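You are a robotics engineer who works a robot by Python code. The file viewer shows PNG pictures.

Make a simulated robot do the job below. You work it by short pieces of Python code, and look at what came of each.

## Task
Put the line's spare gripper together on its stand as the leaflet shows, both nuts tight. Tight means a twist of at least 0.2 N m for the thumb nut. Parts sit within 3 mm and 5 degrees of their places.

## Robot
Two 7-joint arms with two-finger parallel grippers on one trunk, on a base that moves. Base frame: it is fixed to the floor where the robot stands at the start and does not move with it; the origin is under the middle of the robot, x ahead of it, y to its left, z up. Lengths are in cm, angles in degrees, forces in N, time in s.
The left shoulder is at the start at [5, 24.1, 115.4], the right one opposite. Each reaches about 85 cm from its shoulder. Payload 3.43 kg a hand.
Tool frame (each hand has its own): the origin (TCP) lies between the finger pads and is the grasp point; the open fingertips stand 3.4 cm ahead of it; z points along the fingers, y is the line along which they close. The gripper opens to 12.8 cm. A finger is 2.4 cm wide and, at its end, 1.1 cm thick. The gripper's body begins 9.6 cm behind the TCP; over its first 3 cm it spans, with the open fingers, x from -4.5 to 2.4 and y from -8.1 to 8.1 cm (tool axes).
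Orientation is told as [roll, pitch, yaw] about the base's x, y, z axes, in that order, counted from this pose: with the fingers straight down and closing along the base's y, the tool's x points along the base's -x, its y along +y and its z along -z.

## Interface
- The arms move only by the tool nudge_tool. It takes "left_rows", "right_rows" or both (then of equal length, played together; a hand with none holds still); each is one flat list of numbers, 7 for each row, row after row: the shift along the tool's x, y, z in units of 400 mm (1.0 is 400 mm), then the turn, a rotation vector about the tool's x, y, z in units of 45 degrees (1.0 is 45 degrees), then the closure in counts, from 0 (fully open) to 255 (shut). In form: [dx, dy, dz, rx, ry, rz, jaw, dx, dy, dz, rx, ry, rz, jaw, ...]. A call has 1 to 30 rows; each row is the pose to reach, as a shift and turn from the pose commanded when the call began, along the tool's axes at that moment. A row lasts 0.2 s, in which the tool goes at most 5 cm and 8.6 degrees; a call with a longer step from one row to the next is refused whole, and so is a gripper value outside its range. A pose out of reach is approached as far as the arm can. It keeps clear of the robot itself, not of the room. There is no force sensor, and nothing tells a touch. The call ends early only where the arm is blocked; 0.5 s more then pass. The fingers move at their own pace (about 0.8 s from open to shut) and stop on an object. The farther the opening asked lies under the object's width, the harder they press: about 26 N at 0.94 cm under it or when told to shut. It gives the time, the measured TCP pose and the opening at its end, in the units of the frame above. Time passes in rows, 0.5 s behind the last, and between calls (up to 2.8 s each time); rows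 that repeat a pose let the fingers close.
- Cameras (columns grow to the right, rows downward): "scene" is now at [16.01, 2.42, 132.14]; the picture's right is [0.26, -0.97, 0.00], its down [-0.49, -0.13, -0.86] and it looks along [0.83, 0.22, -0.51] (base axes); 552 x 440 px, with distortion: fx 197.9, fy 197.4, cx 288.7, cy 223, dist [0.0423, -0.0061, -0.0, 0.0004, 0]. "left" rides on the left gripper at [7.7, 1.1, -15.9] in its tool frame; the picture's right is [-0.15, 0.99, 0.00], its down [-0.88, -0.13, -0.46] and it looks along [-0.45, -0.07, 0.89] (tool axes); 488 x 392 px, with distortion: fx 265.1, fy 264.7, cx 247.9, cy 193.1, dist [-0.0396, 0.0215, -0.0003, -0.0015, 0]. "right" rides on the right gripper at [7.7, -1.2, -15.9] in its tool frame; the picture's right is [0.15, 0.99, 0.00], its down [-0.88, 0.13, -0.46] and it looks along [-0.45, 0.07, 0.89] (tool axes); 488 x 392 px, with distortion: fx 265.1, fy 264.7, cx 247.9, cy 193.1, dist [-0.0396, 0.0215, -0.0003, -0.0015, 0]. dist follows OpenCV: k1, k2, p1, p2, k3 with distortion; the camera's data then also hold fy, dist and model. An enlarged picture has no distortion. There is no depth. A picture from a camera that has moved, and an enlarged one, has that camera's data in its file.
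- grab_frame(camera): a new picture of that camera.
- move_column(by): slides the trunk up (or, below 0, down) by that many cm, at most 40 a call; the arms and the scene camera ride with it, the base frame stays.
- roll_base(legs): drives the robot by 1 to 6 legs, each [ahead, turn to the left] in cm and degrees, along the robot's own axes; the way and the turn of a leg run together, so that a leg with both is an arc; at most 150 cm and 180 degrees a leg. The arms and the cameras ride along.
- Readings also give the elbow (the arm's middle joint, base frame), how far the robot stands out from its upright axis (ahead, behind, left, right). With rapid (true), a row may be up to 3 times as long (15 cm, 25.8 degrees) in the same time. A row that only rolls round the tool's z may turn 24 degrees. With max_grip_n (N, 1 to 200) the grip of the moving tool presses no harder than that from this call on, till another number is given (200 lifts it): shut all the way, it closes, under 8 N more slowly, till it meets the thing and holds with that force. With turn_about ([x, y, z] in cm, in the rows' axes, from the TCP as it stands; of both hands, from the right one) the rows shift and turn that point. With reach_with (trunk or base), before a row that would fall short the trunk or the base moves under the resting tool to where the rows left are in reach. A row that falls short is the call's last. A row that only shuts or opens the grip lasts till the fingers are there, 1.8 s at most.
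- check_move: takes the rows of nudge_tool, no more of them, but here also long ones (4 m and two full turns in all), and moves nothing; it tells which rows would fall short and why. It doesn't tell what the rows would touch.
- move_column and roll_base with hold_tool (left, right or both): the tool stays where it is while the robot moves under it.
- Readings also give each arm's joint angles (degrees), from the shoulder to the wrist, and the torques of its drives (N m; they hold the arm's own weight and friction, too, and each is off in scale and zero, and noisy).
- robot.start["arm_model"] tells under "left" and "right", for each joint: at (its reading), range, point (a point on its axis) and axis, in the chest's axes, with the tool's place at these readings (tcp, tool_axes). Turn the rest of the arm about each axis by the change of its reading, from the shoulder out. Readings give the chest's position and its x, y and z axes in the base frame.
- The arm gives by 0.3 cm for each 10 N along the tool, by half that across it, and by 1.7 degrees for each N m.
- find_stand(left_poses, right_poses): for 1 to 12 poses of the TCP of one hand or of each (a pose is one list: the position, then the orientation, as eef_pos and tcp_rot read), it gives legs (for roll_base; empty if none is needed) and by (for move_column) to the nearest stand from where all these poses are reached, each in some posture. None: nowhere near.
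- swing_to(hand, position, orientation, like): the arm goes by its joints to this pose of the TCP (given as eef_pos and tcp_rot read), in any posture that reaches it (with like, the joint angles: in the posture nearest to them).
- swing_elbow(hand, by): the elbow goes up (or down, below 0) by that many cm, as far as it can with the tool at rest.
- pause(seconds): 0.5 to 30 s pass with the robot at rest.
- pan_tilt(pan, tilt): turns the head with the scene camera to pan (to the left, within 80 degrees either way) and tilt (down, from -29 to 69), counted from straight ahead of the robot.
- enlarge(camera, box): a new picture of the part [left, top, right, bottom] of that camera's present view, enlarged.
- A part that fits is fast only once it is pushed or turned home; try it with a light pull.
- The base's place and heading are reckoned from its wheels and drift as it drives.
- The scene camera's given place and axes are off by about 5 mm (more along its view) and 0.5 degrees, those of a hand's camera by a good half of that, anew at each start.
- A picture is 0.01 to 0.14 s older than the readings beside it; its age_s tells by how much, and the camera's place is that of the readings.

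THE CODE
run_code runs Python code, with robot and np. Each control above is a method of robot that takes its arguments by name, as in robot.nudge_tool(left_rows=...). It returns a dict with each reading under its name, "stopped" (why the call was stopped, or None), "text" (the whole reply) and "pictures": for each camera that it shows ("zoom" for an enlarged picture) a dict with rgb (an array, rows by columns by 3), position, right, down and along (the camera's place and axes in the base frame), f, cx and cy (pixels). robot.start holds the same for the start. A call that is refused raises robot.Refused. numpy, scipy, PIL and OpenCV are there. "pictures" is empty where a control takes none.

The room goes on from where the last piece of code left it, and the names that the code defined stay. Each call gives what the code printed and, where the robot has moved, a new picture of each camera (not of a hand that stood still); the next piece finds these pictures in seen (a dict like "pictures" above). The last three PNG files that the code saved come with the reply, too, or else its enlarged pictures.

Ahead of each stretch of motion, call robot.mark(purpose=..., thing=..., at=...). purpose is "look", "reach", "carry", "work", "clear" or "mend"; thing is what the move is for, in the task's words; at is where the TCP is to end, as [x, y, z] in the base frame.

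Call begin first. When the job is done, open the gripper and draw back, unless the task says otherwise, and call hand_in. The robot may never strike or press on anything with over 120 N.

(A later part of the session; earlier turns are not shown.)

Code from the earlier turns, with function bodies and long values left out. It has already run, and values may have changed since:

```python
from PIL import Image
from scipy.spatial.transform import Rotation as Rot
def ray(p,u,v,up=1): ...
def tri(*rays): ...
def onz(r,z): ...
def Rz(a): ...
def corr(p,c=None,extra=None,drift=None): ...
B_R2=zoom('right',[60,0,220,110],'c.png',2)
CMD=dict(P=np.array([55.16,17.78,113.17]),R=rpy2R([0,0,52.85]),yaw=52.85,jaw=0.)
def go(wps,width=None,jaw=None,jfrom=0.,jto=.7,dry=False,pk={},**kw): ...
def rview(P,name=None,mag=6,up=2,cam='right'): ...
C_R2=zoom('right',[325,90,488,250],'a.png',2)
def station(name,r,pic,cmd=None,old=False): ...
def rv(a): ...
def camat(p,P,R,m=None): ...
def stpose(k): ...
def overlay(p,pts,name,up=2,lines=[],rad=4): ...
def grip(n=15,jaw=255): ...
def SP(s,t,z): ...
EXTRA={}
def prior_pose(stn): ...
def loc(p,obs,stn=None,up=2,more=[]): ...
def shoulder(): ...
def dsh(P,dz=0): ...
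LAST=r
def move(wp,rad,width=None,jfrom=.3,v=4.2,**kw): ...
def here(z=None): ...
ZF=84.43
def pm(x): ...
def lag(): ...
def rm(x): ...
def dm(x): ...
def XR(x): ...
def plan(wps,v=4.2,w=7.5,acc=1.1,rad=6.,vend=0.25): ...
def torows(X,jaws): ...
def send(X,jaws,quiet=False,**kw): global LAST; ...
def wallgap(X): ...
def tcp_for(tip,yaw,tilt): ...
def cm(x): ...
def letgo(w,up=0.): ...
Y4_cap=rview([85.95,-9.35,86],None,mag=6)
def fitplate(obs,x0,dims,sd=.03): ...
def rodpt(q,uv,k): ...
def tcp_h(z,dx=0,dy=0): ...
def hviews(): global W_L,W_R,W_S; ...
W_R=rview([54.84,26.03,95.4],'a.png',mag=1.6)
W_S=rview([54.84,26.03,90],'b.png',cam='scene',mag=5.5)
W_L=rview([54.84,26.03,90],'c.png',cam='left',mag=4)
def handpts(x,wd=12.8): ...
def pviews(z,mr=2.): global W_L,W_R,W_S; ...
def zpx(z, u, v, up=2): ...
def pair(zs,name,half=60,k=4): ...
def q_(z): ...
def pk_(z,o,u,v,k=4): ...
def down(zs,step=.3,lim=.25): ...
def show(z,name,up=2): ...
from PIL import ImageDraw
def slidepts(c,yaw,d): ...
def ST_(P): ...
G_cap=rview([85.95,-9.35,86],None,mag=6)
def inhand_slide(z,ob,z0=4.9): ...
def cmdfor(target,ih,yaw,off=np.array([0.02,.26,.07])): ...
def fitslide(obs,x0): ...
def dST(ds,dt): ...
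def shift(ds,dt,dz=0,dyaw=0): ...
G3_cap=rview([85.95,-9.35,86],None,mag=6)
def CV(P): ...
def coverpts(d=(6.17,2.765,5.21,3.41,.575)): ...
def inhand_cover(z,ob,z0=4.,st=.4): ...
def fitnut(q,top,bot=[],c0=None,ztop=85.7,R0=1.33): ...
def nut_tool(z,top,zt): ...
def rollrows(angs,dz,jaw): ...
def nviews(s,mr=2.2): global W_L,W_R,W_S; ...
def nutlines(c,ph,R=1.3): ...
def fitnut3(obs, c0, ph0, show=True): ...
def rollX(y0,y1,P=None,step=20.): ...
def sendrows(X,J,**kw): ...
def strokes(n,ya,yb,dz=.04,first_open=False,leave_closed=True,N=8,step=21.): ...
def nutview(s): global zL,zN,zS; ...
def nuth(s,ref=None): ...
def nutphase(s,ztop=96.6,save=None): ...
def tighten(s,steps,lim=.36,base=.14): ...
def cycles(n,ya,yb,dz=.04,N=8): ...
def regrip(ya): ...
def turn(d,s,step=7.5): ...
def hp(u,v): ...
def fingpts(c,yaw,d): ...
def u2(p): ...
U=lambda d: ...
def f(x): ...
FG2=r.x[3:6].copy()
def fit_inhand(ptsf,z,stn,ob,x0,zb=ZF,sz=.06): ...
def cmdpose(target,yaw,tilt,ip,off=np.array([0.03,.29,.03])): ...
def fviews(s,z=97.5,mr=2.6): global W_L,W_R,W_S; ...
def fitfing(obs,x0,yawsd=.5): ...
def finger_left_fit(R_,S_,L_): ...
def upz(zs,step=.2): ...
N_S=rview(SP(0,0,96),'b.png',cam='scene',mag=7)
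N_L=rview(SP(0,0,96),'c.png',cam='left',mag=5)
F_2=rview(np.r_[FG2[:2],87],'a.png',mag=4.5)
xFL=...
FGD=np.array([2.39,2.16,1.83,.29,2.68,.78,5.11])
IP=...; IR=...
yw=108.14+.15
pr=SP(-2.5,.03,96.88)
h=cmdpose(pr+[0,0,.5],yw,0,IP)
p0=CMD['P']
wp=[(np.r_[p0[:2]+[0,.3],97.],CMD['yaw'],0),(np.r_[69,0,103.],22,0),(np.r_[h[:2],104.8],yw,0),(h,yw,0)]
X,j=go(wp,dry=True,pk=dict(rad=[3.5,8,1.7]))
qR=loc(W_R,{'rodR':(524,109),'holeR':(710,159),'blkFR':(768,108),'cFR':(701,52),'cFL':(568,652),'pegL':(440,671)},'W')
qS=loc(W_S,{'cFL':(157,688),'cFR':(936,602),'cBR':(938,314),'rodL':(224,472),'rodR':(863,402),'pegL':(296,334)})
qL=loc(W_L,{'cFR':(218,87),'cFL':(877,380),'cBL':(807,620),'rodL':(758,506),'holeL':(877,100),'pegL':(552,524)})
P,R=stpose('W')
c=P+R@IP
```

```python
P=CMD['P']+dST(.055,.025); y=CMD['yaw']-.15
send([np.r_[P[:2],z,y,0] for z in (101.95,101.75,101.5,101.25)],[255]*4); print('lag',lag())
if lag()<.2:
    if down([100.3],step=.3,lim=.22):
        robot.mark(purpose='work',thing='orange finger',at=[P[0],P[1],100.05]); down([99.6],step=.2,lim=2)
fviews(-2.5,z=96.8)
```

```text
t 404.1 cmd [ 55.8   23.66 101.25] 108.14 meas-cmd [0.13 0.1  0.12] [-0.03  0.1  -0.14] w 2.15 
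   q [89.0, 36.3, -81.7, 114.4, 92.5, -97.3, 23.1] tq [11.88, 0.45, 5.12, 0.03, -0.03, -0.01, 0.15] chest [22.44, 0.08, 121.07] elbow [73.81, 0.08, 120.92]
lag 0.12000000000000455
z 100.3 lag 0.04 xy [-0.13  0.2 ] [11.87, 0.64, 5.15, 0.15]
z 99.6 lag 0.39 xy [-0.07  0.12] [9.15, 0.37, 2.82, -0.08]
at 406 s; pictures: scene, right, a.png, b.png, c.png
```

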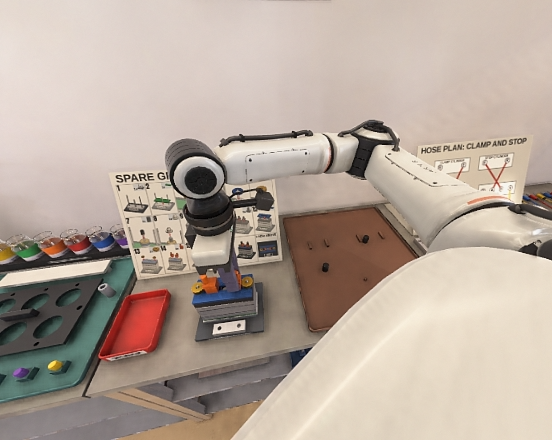

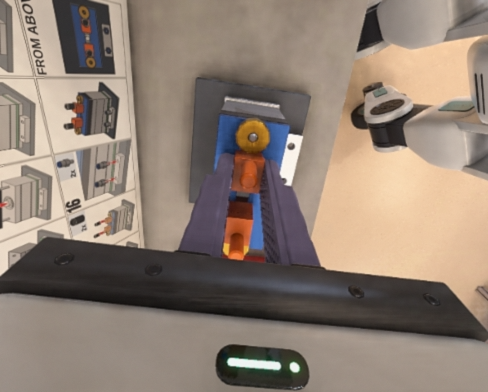

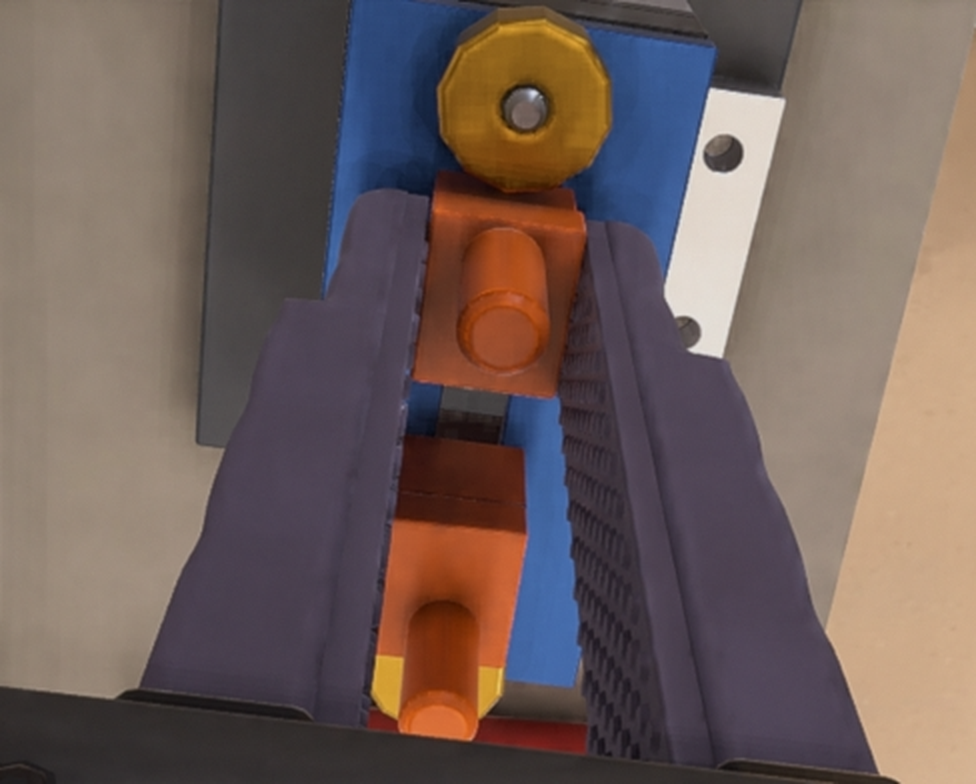

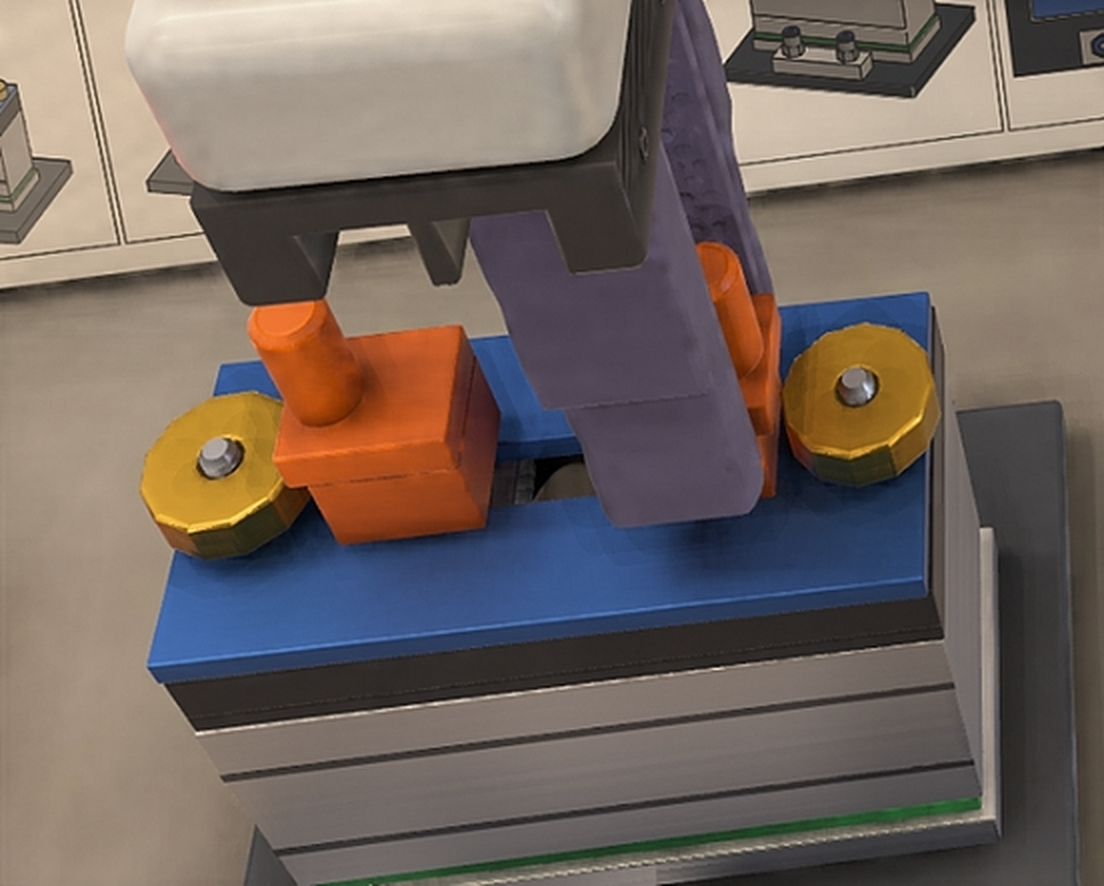

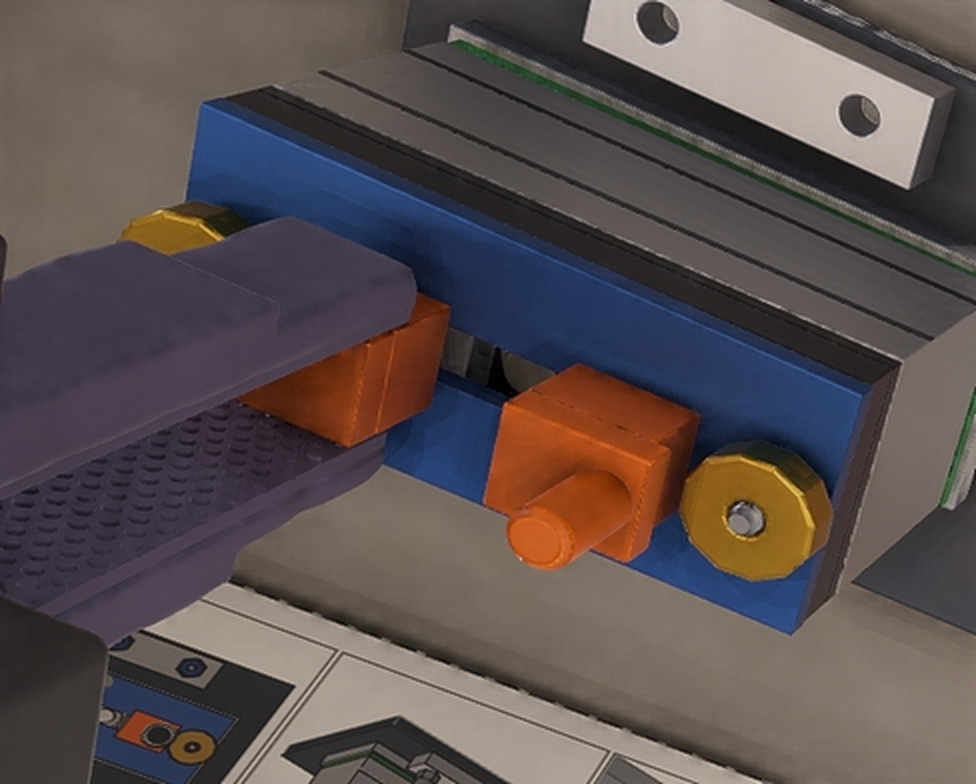

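```python
names=['G_cap','G3_cap','F_cap2','Y4_cap','G3_fit2','N_fit','N_fit2','F_fit','F_fit2']
S=Image.new('RGB',(488*3,392*3))
for i,n in enumerate(names):
    im=Image.fromarray(globals()[n]['rgb']).resize((488,392)); ImageDraw.Draw(im).text((5,5),n,fill=(255,255,0)); S.paste(im,(488*(i%3),392*(i//3)))
S.save('a.png')
CP_S=rview([79,-3,85.5],'b.png',cam='scene',mag=7)
```

```text
at 406 s; pictures: a.png, b.png
```

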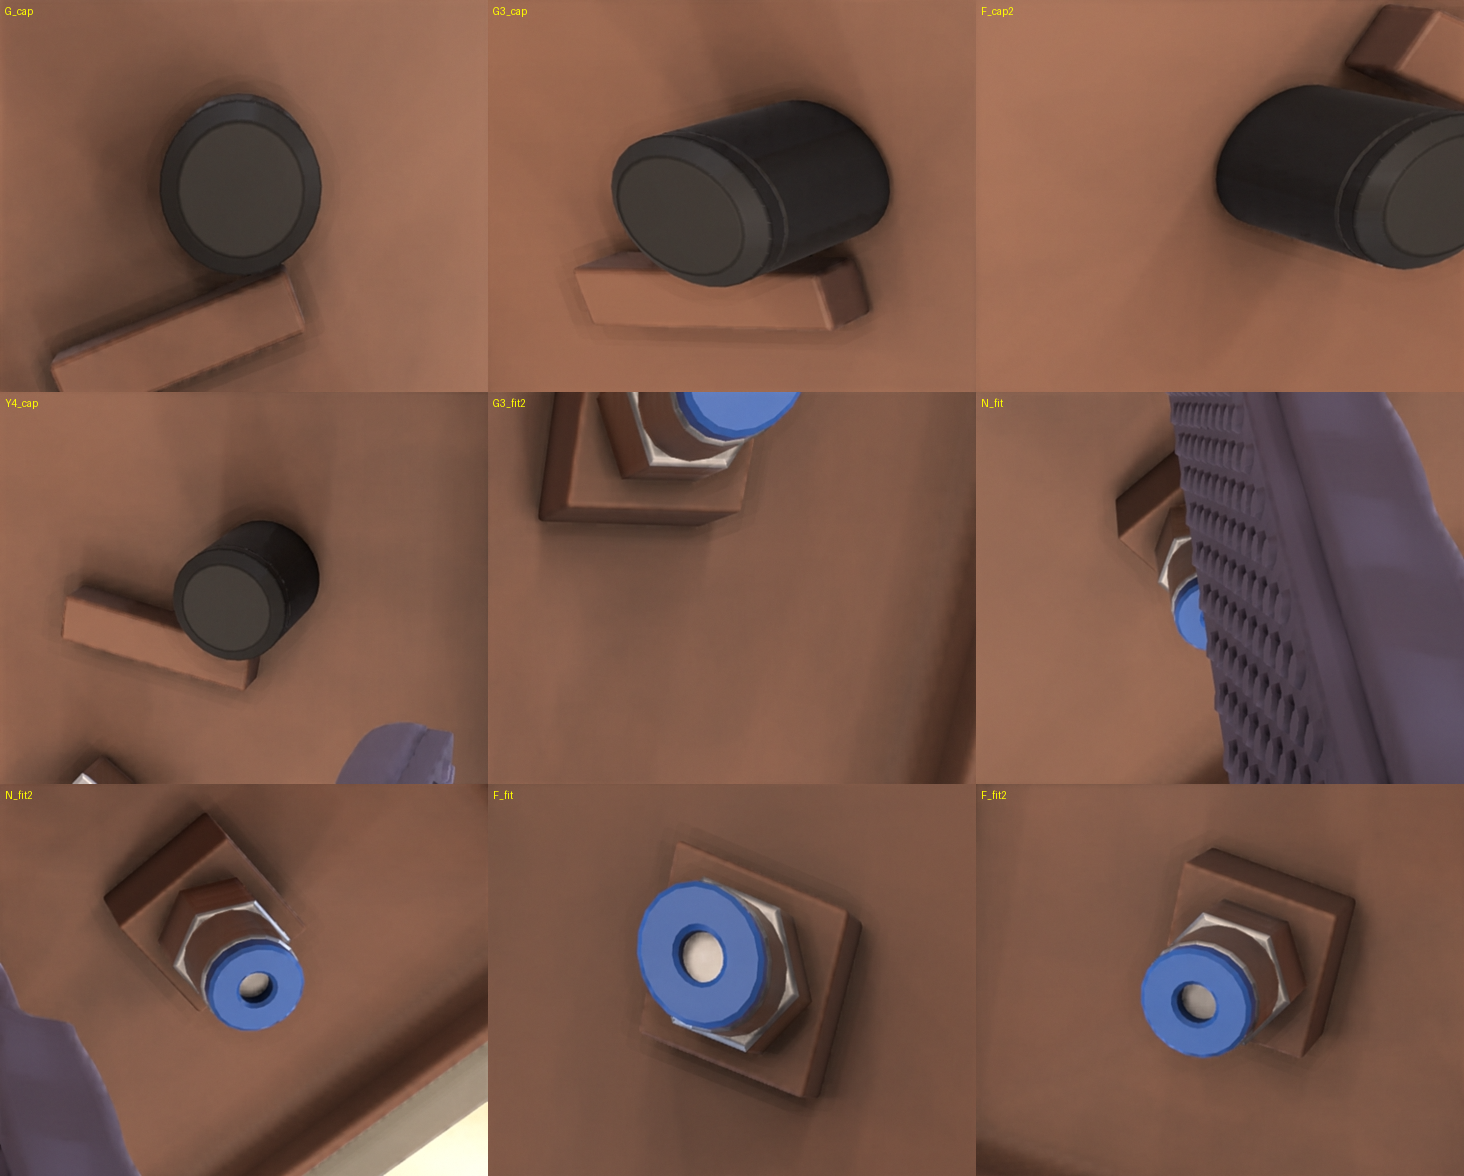

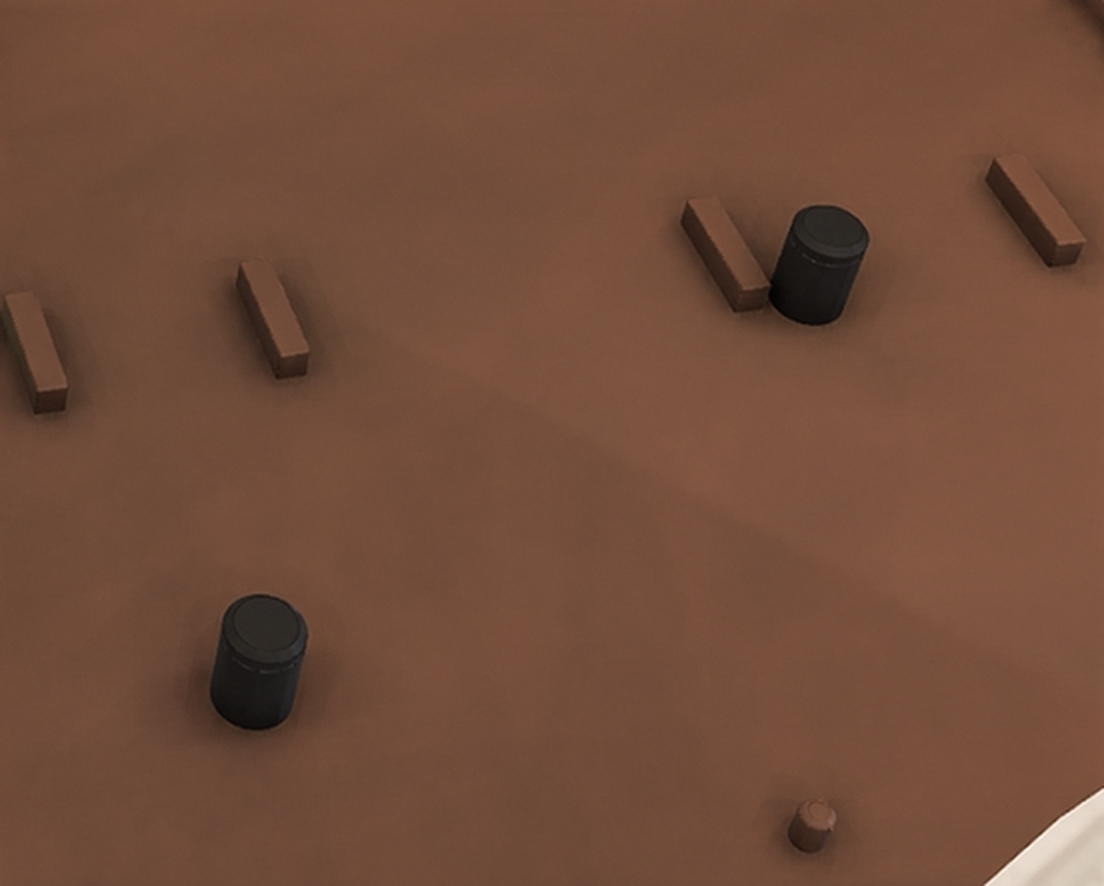

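```python
C2,e=tri(ray(corr(G_cap),241,189),ray(corr(G3_cap),192,215),ray(corr(Y4_cap),226,216),ray(corr(CP_S),829,228,2)); print(C2,e)
C1,e=tri(ray(corr(CP_S),264,622,2),ray(corr(C_R2),273,429,2),ray(corr(B_R2),272,553,2)); print(C1,e)
q=corr(G_cap); print('cap dia',np.linalg.norm(onz(ray(q,160,186),86.7)-onz(ray(q,322,186),86.7)),'top dia',np.linalg.norm(onz(ray(q,179,189),86.9)-onz(ray(q,304,189),86.9)))
robot.mark(purpose='clear',thing='orange finger',at=[55.8,23.66,105])
letgo(3.2,up=.38)
yc=108.14; g=np.r_[C1[:2]-[-.05,.24],ZF+1.1+3.4]
robot.mark(purpose='reach',thing='black cap',at=list(g))
p0=CMD['P']
wp=[(np.r_[p0[:2],106.],CMD['yaw'],0),(np.r_[g[:2],99.5],yc,0),(g,yc,0)]
X,j=go(wp,dry=True,pk=dict(rad=[1.5,5.])); print(np.c_[X,dsh(X)].round(1))
move(wp,[1.5,5.])
K_1=rview(C1-[0,0,.6],'a.png',mag=4.5); station('K1',LAST,K_1,CMD)
N_S=rview(SP(0,0,96.5),'b.png',cam='scene',mag=7); N_L=rview(SP(0,0,96.5),'c.png',cam='left',mag=4.8)
```

```text
[85.94 -9.36 86.9 ] [0.145, 0.028, 0.129, 0.065]
[71.67  3.51 86.78] [0.106, 0.057, 0.094]
cap dia 1.784373957616911 top dia 1.3630688817664
[[ 55.8  23.7 100.7 108.1   0.   36.1]
 [ 55.8  23.7 102.4 108.1   0.   36.3]
 [ 55.8  23.6 105.1 108.1   0.   36.6]
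 [ 57.8  21.  105.2 108.1   0.   35. ]
 [ 60.2  18.  104.2 108.1   0.   33.1]
 [ 62.6  15.  103.2 108.1   0.   31.6]
 [ 64.9  12.  102.3 108.1   0.   30.6]
 [ 67.3   9.  101.3 108.1   0.   30. ]
 [ 69.6   6.  100.2 108.1   0.   30. ]
 [ 71.3   3.8  97.6 108.1   0.   30.3]
 [ 71.7   3.3  94.  108.1   0.   30.7]
 [ 71.7   3.3  91.3 108.1   0.   31.2]
 [ 71.7   3.3  89.7 108.1   0.   31.6]
 [ 71.7   3.3  88.9 108.1   0.   31.8]]
rows 14 leaflet 12.0 dmin 30.0 dmax 36.6 every row is in reach
t 411.0 cmd [71.72  3.27 88.93] 108.14 meas-cmd [ 0.04  0.19 -0.04] [-0.06  0.19 -0.14] w 3.15 
   q [68.0, 85.1, -86.1, 124.8, 78.1, -76.4, -14.0] tq [5.67, 2.87, 4.37, 1.01, -0.05, 0.04, 0.15] chest [22.39, 0.01, 121.51] elbow [71.68, -25.8, 120.05]
at 411 s; pictures: scene, right, a.png, b.png, c.png
```

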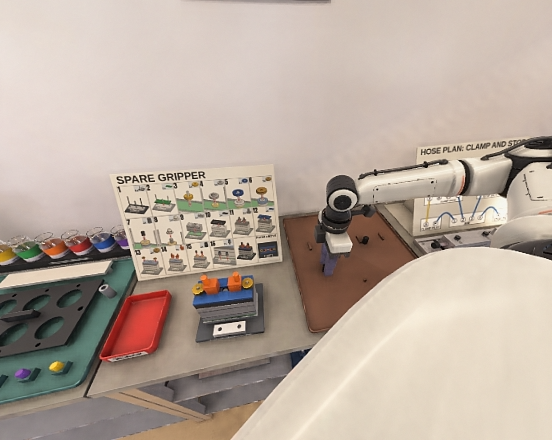

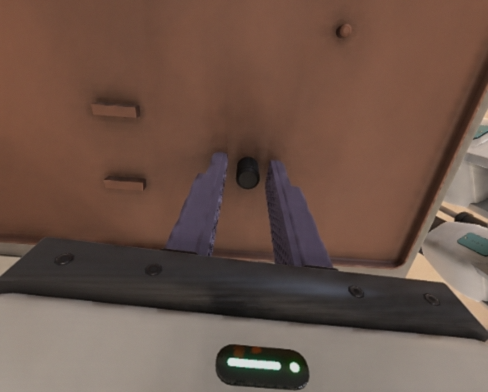

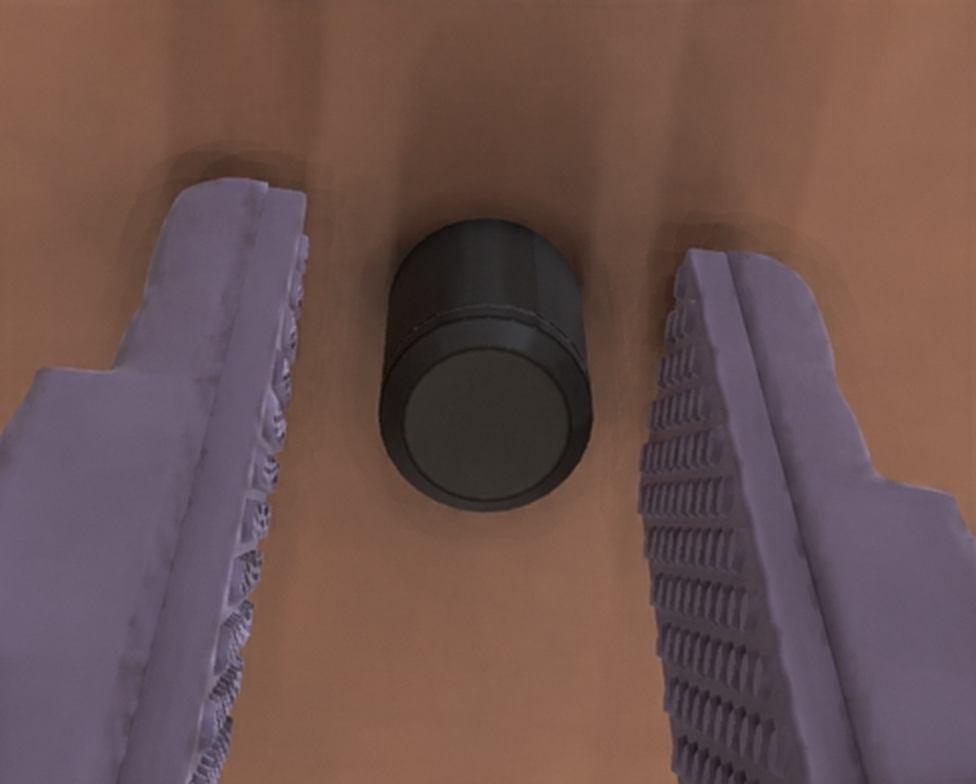

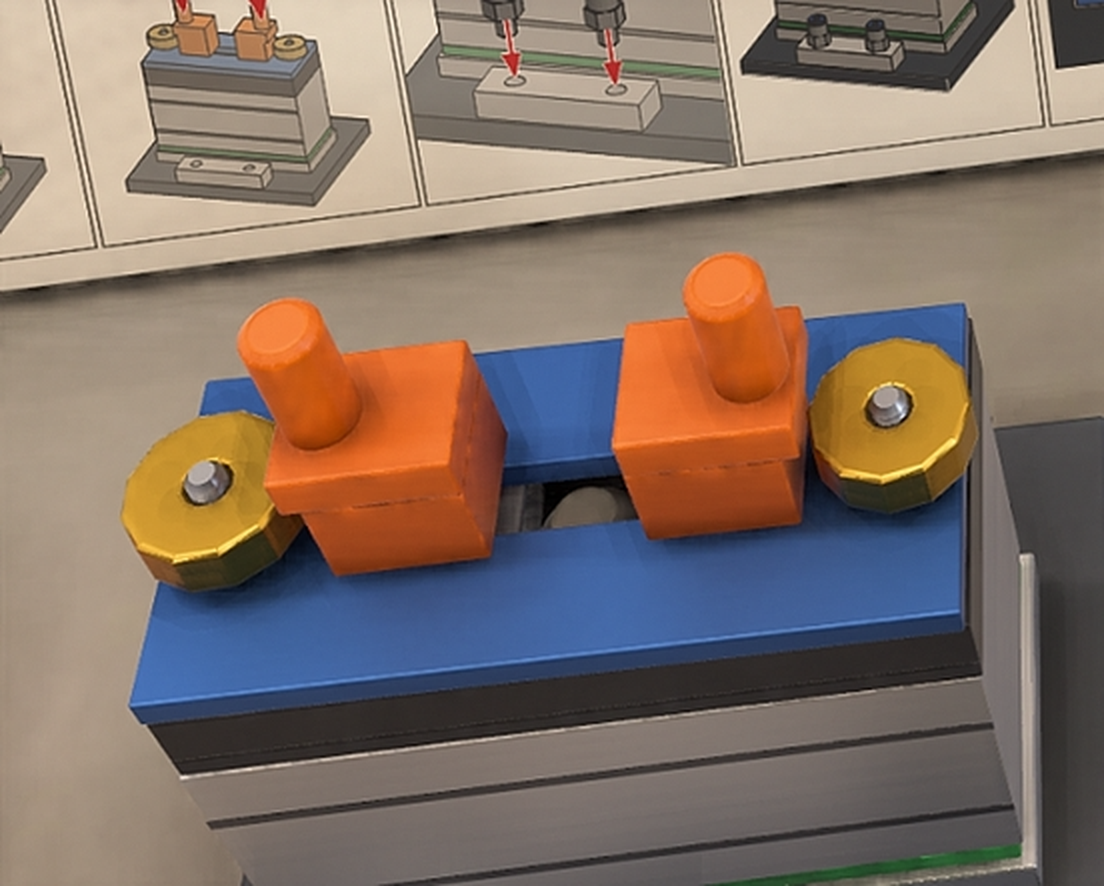

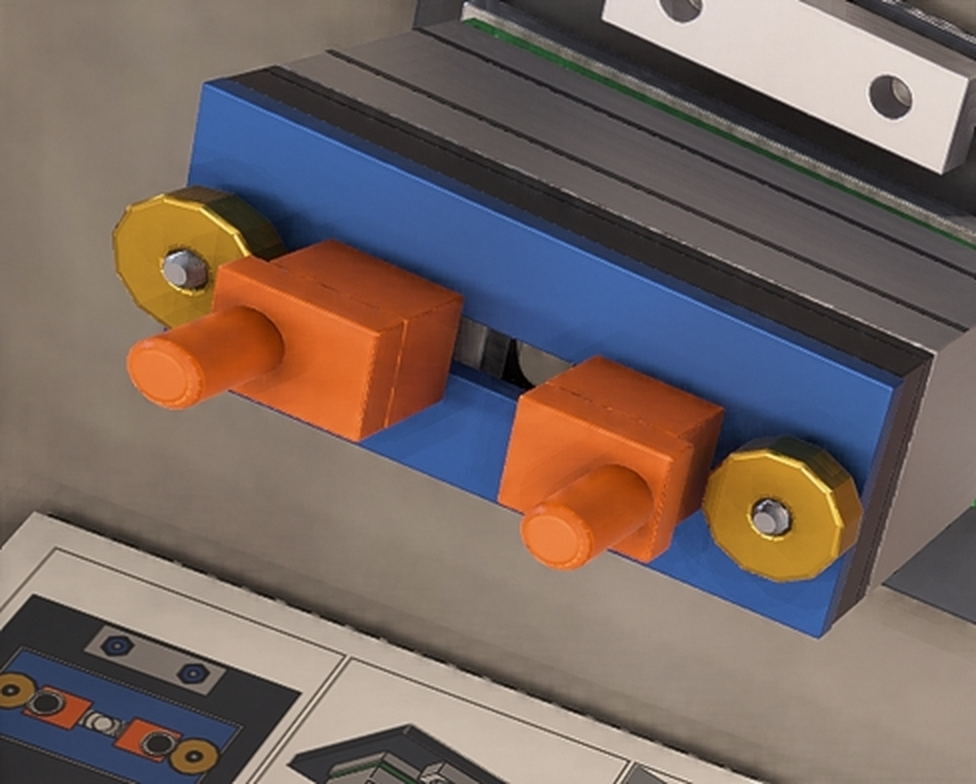

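```python
grip(20)
K_2=rview(C1-[0,0,.6],'a.png',mag=6); station('K2',LAST,K_2,CMD); print(prior_pose('K2')[0])
qS=loc(N_S,{'cFL':(130,708),'cFR':(961,614),'cBR':(965,304),'cBL':(207,382),'rodL':(202,474),'rodR':(885,398)})
qL=loc(N_L,{'cFR':(204,83),'cFL':(893,388),'cBL':(821,637),'rodR':(176,270),'rodL':(767,518),'holeL':(891,96)})
for nm,a,b in (('pegL',(278,327),(552,538)),('pegR',(724,280),(157,374))):
    P,e=tri(ray(qS,*a,2),ray(qL,*b,2)); EXTRA[nm]=P; print(nm,ST_(P),e)
xFR=fitfing([(qS,{'tiP':(625,324),'tiM':(611,443),'toM':(792,424),'toP':(801,306),'biM':(648,539),'boM':(800,524),'soM':(799,459),'peg':(724,280)}),(qL,{'toM':(220,266),'tiM':(379,333),'tiP':(360,442),'biM':(463,296),'biP':(442,400),'boM':(331,239),'peg':(157,374)})],np.r_[SP(-2.5,.03,95.3),0,0,288.2],yawsd=3)
```

```text
t 412.0 cmd [71.72  3.27 88.93] 108.14 meas-cmd [ 0.01  0.18 -0.04] [-0.03  0.1  -0.14] w 1.7 
   q [67.9, 85.1, -86.1, 124.9, 78.0, -76.4, -14.0] tq [6.16, 2.81, 4.39, 0.91, 0.04, -0.02, 0.11] chest [22.39, 0.01, 121.51] elbow [71.68, -25.8, 120.05]
[71.7   3.41 88.92]
scene loc [-0.05 -0.05  0.03  0.02 -0.03  0.02] res [-0.  -0.3 -0.4 -0.4  0.1  0.4  0.2  0.2 -0.4  0.3  0.5 -0.1]
left loc [ 0.03  0.04 -0.08 -0.01 -0.01  0.03] res [-0.1 -1.4  0.3 -1.1 -0.3  0.1  0.3  1.  -0.2  1.3  0.1  0. ]
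pegL [  3.09   0.08 100.43] [0.002, 0.002]
pegR [ -3.34   0.06 100.45] [0.0, 0.0]
finger [-2.49  0.06 95.28] [  0.03   0.43 287.82] dims [2.38 2.14 1.82 0.3  2.71 0.84 5.13] res [ 1. -0.  0.  3. -1.  3. -2. -0. -1. -1.  0. -3.  2. -1.  1. -0. -1. -1. -0.  1. -2. -0.  1.  0.  1. -1. -0. -1.  1.  1.]
at 412 s; pictures: scene, right, a.png
```

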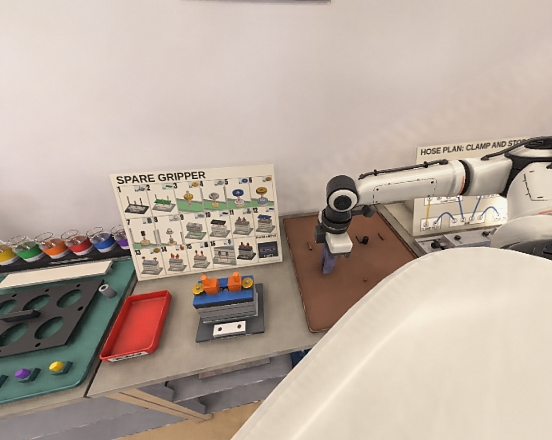

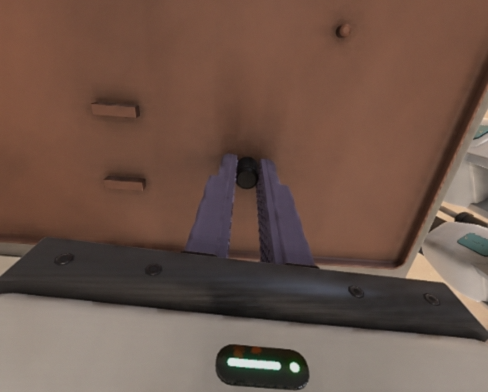

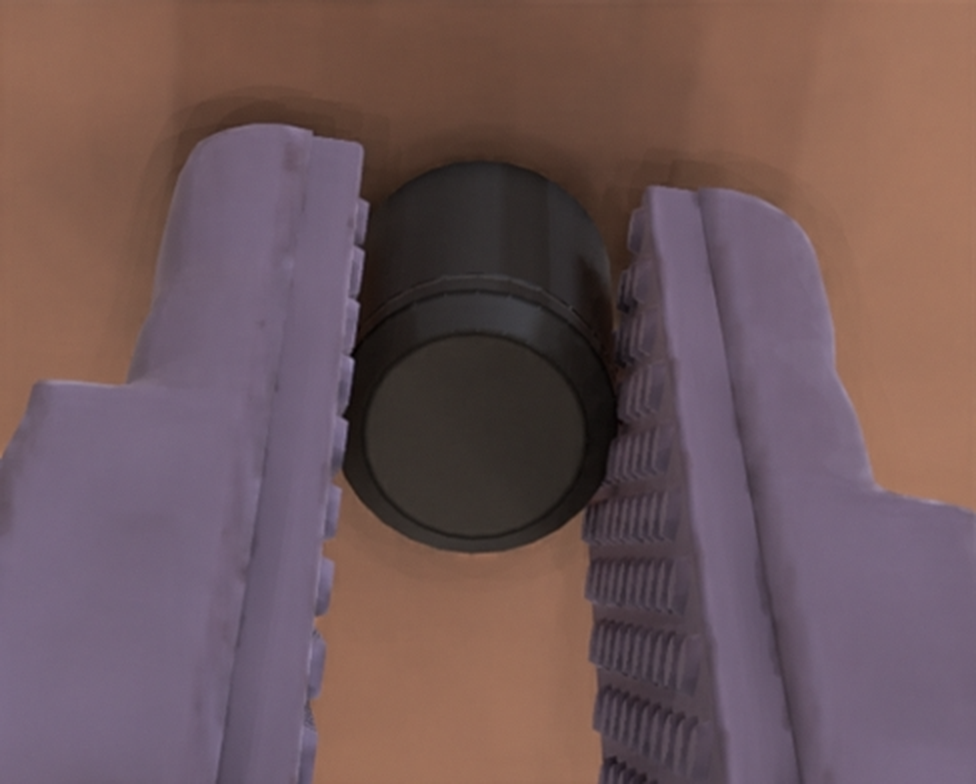

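```python
def cap_inhand(z,uv,ztool):
    q=camat(z,np.zeros(3),np.eye(3)); P=onz(ray(q,*uv,2),ztool); return P
ct=cap_inhand(K_2,(475,436),2.04); cb=cap_inhand(K_2,(485,162),4.49); print(ct,cb)
ICAP=np.array([ct[0],ct[1],4.49]); yw=108.14
h=cmdpose(EXTRA['pegL']+[0,0,.45],yw,0,ICAP,off=np.array([.03,.26,0.])); print(h)
robot.mark(purpose='carry',thing='black cap',at=list(h-[0,0,2.5]))
p0=CMD['P']
wp=[(np.r_[p0[:2],97.],CMD['yaw'],0),(np.r_[61,17,107.3],yw,0),(np.r_[h[:2],107.5],yw,0),(h,yw,0)]
X,j=go(wp,dry=True,pk=dict(rad=[4,6,1.5]));print(np.c_[X,dsh(X)].round(1))
move(wp,[4,6,1.5])
def cviews(s,z=100.,mr=2.8):
    global W_R,W_S,W_L
    W_R=rview(SP(s*.2,0,z-1),'a.png',mag=mr); W_S=rview(SP(0,0,z-2),'b.png',cam='scene',mag=6.3); W_L=rview(SP(0,0,z-2),'c.png',cam='left',mag=4.2); station('W',LAST,W_R,CMD)
cviews(3.1)
```

```text
[-0.14  0.    2.04] [ 0.8  -0.08  4.49]
[ 54.13  28.85 105.37]
[[ 71.7   3.3  89.7 108.1   0.   31.6]
 [ 71.7   3.3  91.5 108.1   0.   31.2]
 [ 71.7   3.3  94.3 108.1   0.   30.7]
 [ 70.7   4.6  97.6 108.1   0.   30.1]
 [ 68.6   7.2 100.  108.1   0.   29.9]
 [ 66.5  10.  102.  108.1   0.   30.2]
 [ 64.3  12.7 104.1 108.1   0.   31. ]
 [ 62.2  15.6 105.9 108.1   0.   32.4]
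 [ 60.   18.9 107.  108.1   0.   34.3]
 [ 57.9  22.3 107.4 108.1   0.   36.6]
 [ 56.   25.6 107.4 108.1   0.   39. ]
 [ 54.6  28.  107.4 108.1   0.   40.9]
 [ 54.1  28.9 106.1 108.1   0.   41.3]
 [ 54.1  28.9 105.4 108.1   0.   41.2]]
rows 14 leaflet 12.1 dmin 29.9 dmax 41.3 every row is in reach
t 415.2 cmd [ 54.13  28.85 105.37] 108.14 meas-cmd [ 0.11  0.1  -0.  ] [ 0.06  0.13 -0.14] w 1.69 
   q [93.2, 26.1, -79.9, 102.1, 95.4, -100.5, 21.8] tq [13.08, 0.47, 5.43, -0.13, 0.1, 0.0, 0.14] chest [22.48, -0.0, 121.35] elbow [71.38, 5.15, 123.43]
at 415 s; pictures: scene, right, a.png, b.png, c.png
```

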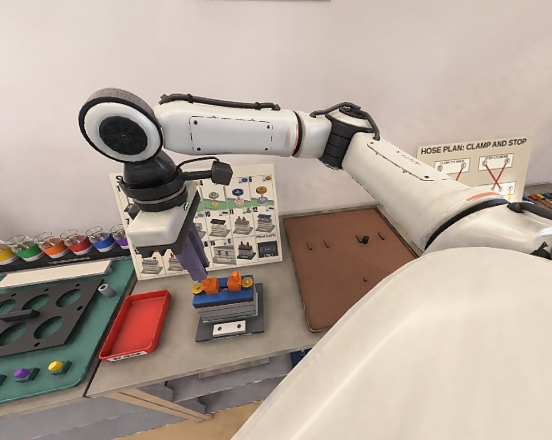

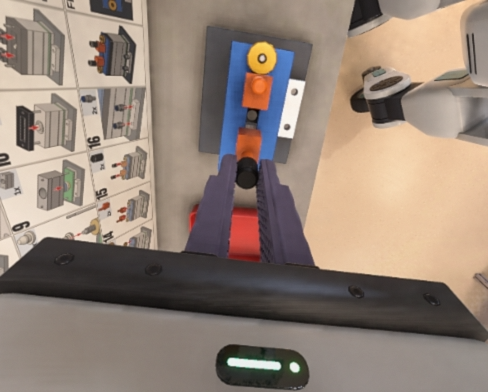

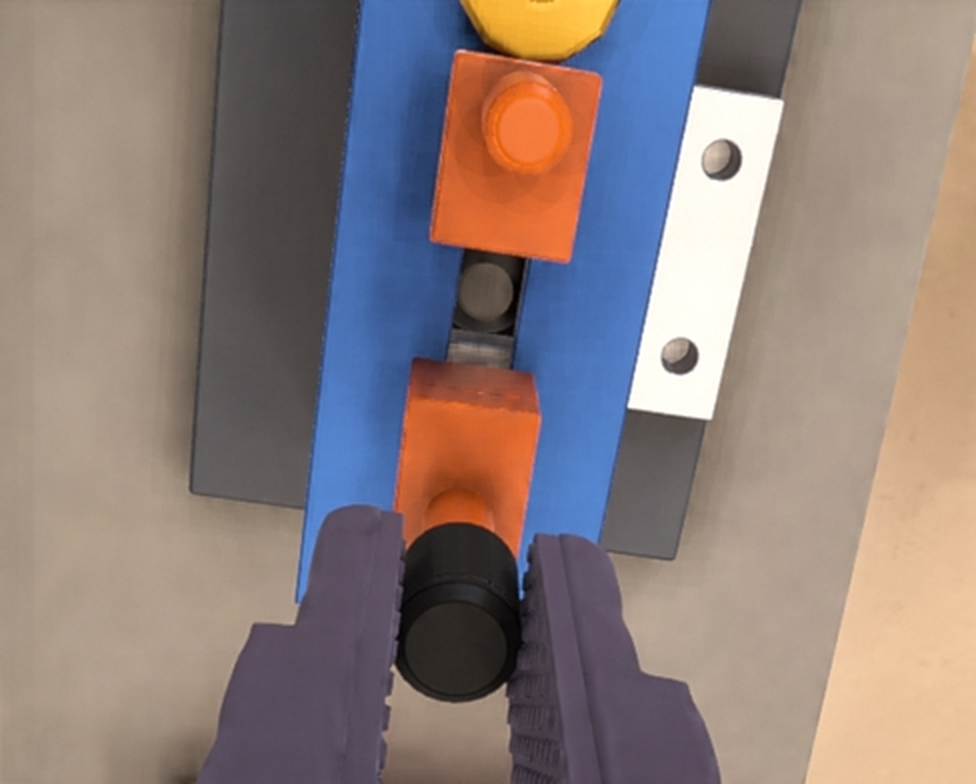

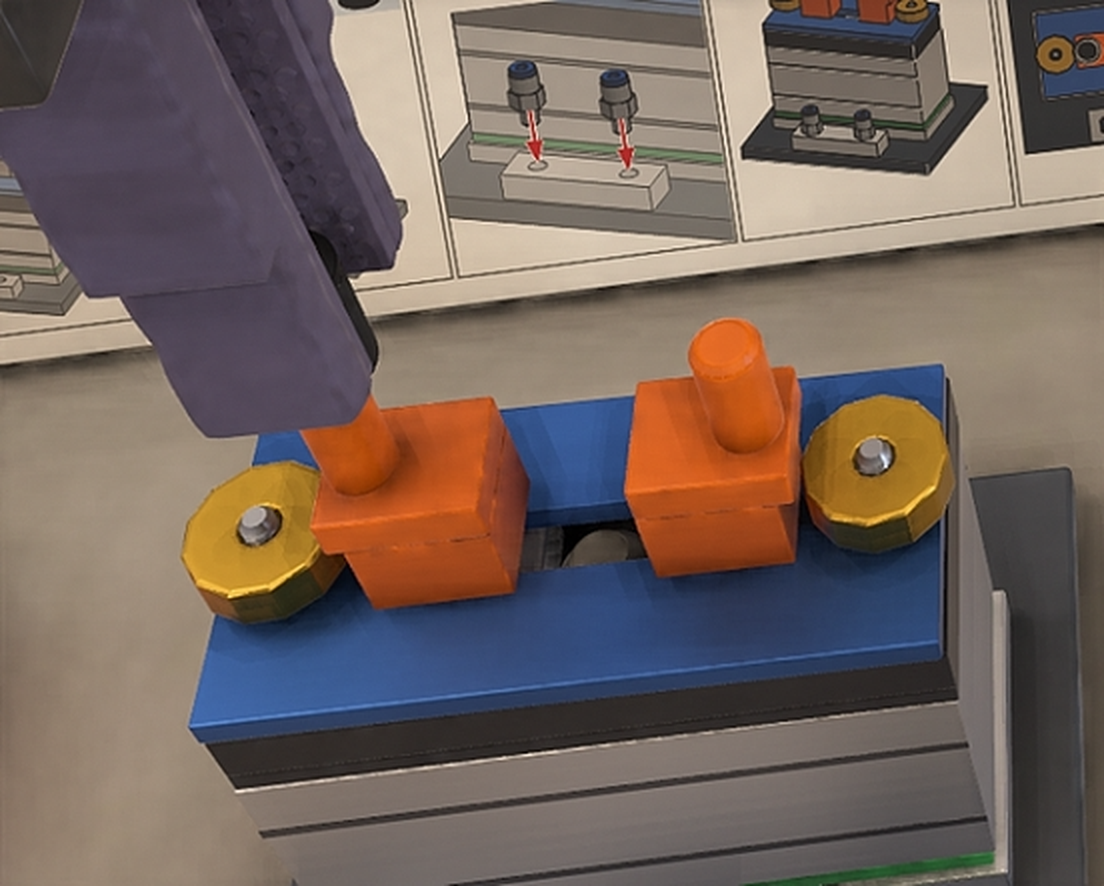

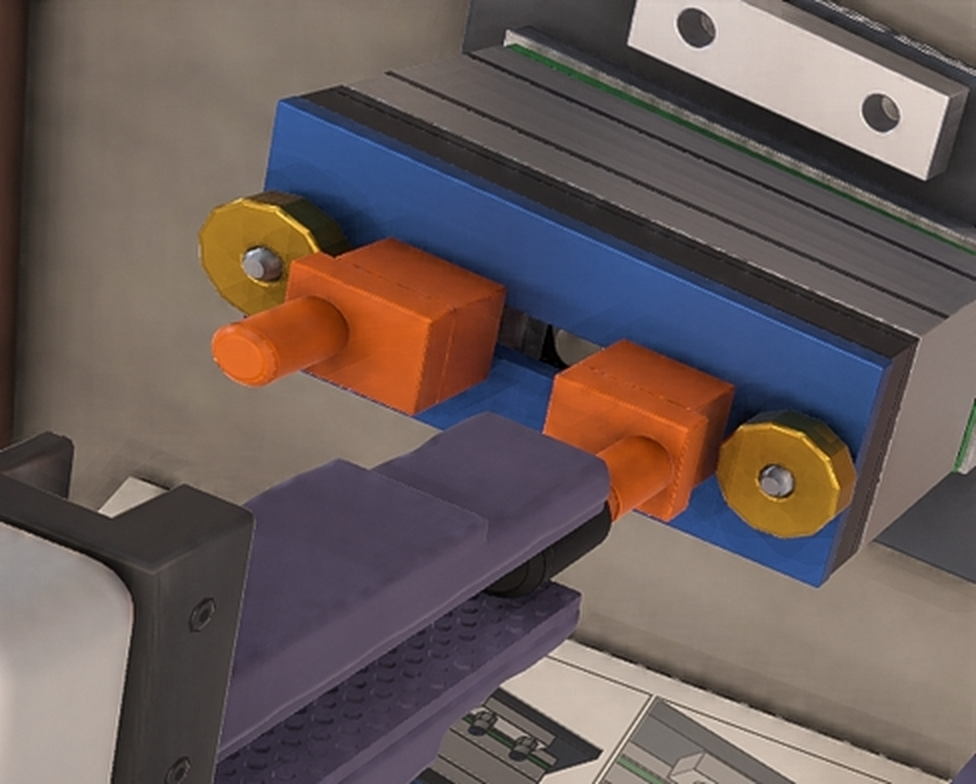

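```python
qR=loc(W_R,dict(pegR=(527,127),holeR=(721,159),holeL=(679,356),blkFR=(783,99),blkFL=(712,419),cBL=(295,602),coneT=(485,291)),'W')
qS=loc(W_S,dict(cFL=(190,726),cFR=(941,641),cBR=(943,365),rodL=(254,517),rodR=(872,449),pegR=(725,345)))
qL=loc(W_L,dict(cFR=(279,101),cFL=(883,367),cBL=(818,587),rodR=(255,265),rodL=(772,482),pegR=(238,355),holeL=(880,112),holeR=(695,27)))
P,R=stpose('W'); print(P,P-CMD['P'])
cb=P+R@ICAP; print('cap bottom',cb,ST_(cb),'peg',ST_(EXTRA['pegL']))
def circ(c,r,n=24,R_=np.eye(3)):
    a=np.linspace(0,2*np.pi,n+1); return np.array(c)+np.c_[r*np.cos(a),r*np.sin(a),0*a]@R_.T
for q,nm in [(qR,'a.png'),(qS,'b.png'),(qL,'c.png')]:
    pts=np.vstack([circ(cb,.89),circ(cb+[0,0,2.45],.89),circ(EXTRA['pegL'],.65),circ(EXTRA['pegR'],.65)])
    overlay(q,pts,nm,rad=1)
```

```text
right loc [ 0.01  0.1   0.01  0.03 -0.01 -0.03] res [-0.   0.   0.2 -0.   0.2 -0.3  0.1  0.5 -0.8 -0.1 -0.1  0.4  0.  -0.2]
W true [ 54.19  29.05 105.45] true-cmd [0.05 0.2  0.08] [ 0.09  0.1  -0.24]
scene loc [-0.02 -0.08 -0.03 -0.01 -0.03 -0.  ] res [ 0.1  0.5 -1.2  0.7  0.2 -0.   0.2  0.1 -0.1 -0.3  0.3 -1.6]
left loc [ 0.03  0.06 -0.15 -0.01  0.04  0.02] res [-0.2 -1.3 -0.1 -0.5  0.3 -0.5 -0.2  0.6 -0.2  1.  -0.1  0.3  0.2  0.1  0.5  0.1]
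[ 54.19  29.05 105.45] [0.05 0.2  0.08]
cap bottom [ 54.13  29.19 100.96] [  3.03   0.08 100.96] peg [  3.09   0.08 100.43]
at 415 s; pictures: a.png, b.png, c.png
```

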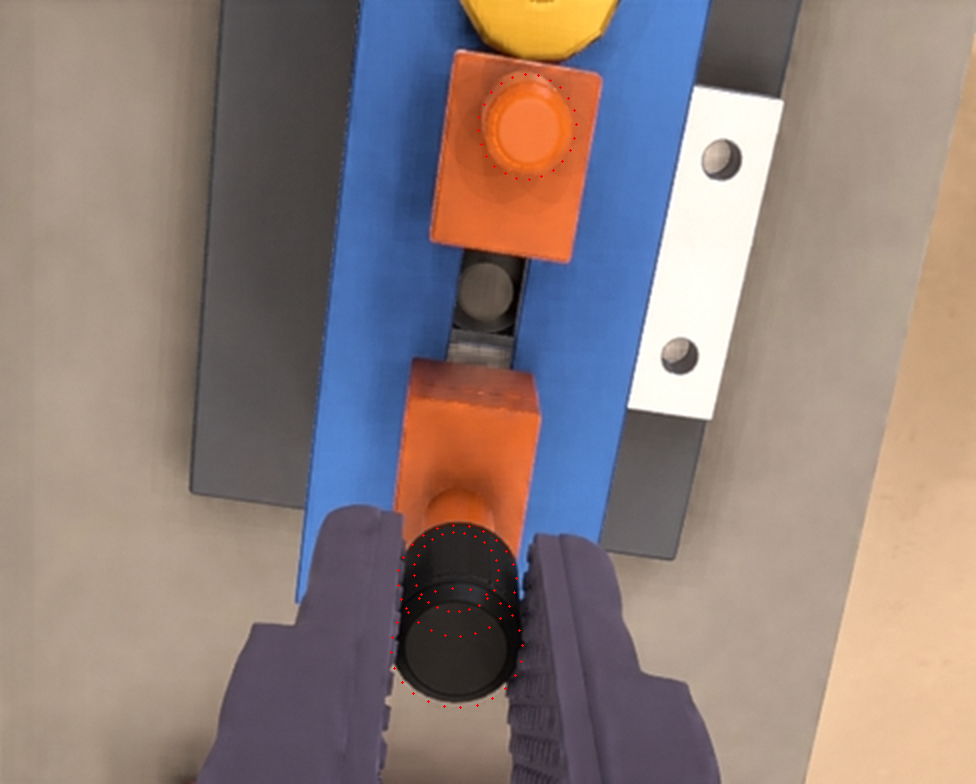

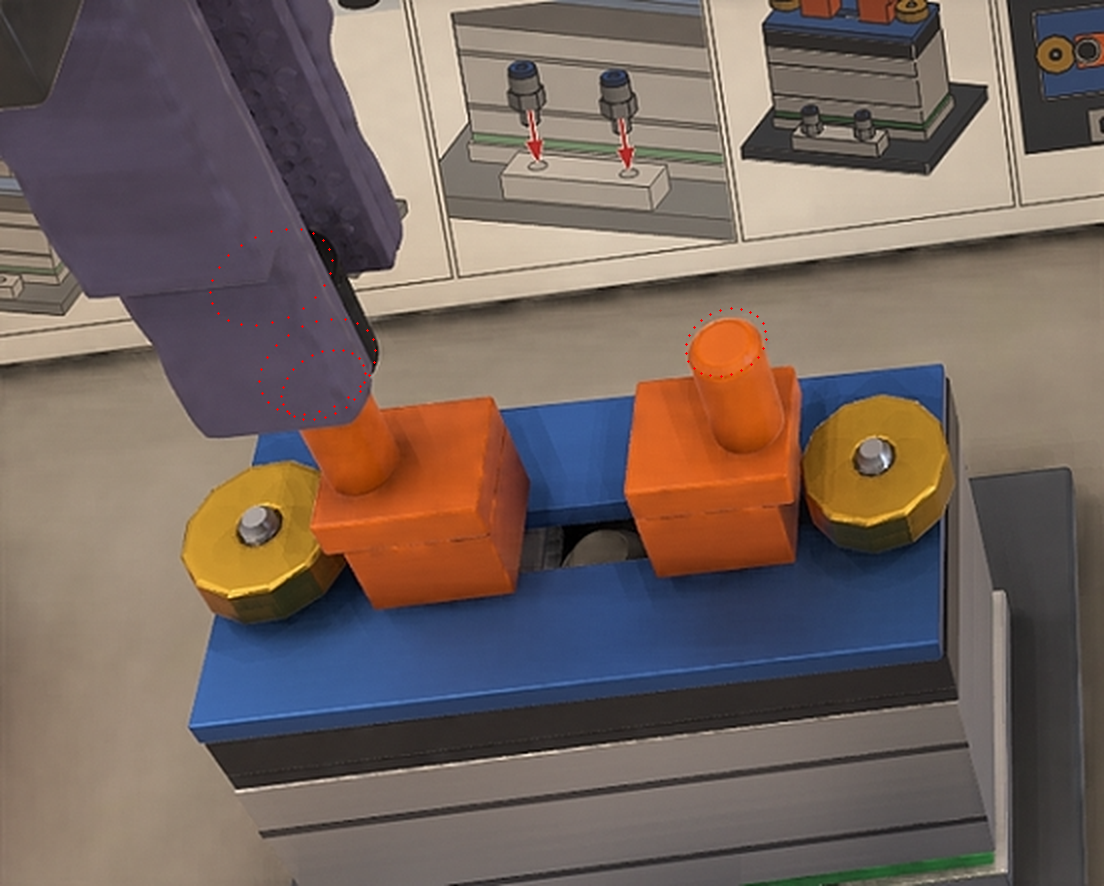

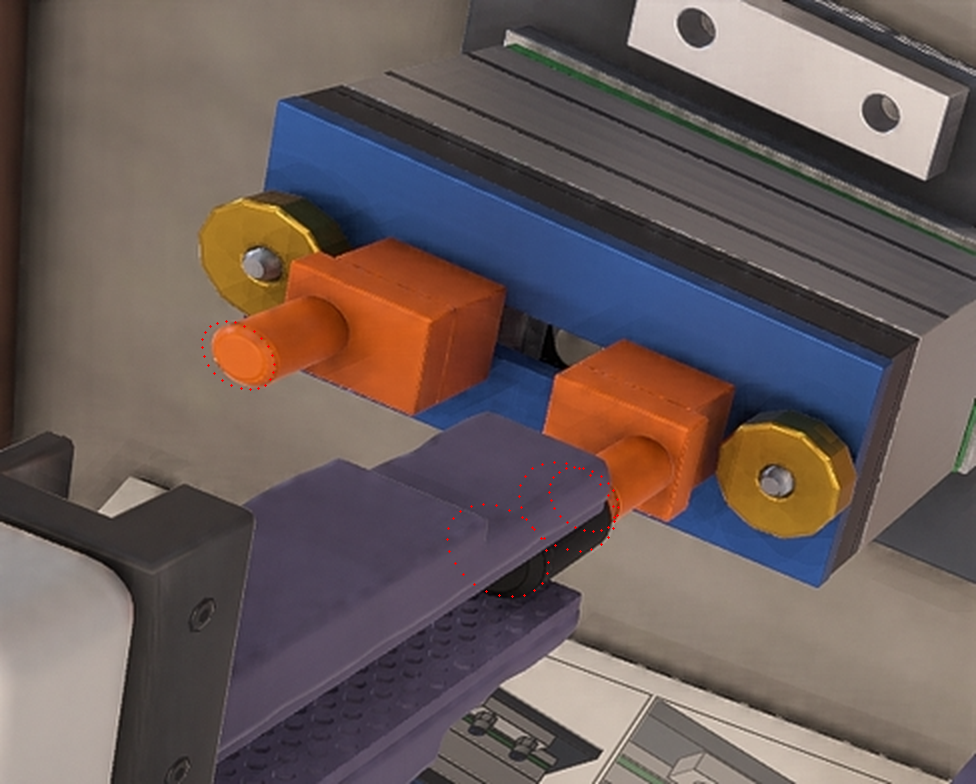

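```python
robot.mark(purpose='carry',thing='black cap onto the left finger peg',at=[54.1,28.93,102.9])
shift(0.09,0,-0.3)
ok=down([104.6,104.1,103.6,103.2],step=.25,lim=.3); print(ok)
cviews(3.1,z=99.5)
```

```text
z 104.6 lag 0.06 xy [-0.    0.13] [12.82, 0.5, 5.03, -0.06]
z 104.1 lag 0.03 xy [0.15 0.24] [12.95, 0.56, 5.34, -0.02]
z 103.6 lag 0.13 xy [0.11 0.16] [12.95, 0.39, 5.44, 0.15]
z 103.2 lag 0.03 xy [-0.02  0.19] [12.87, 0.45, 5.17, 0.15]
True
at 419 s; pictures: scene, right, a.png, b.png, c.png
```

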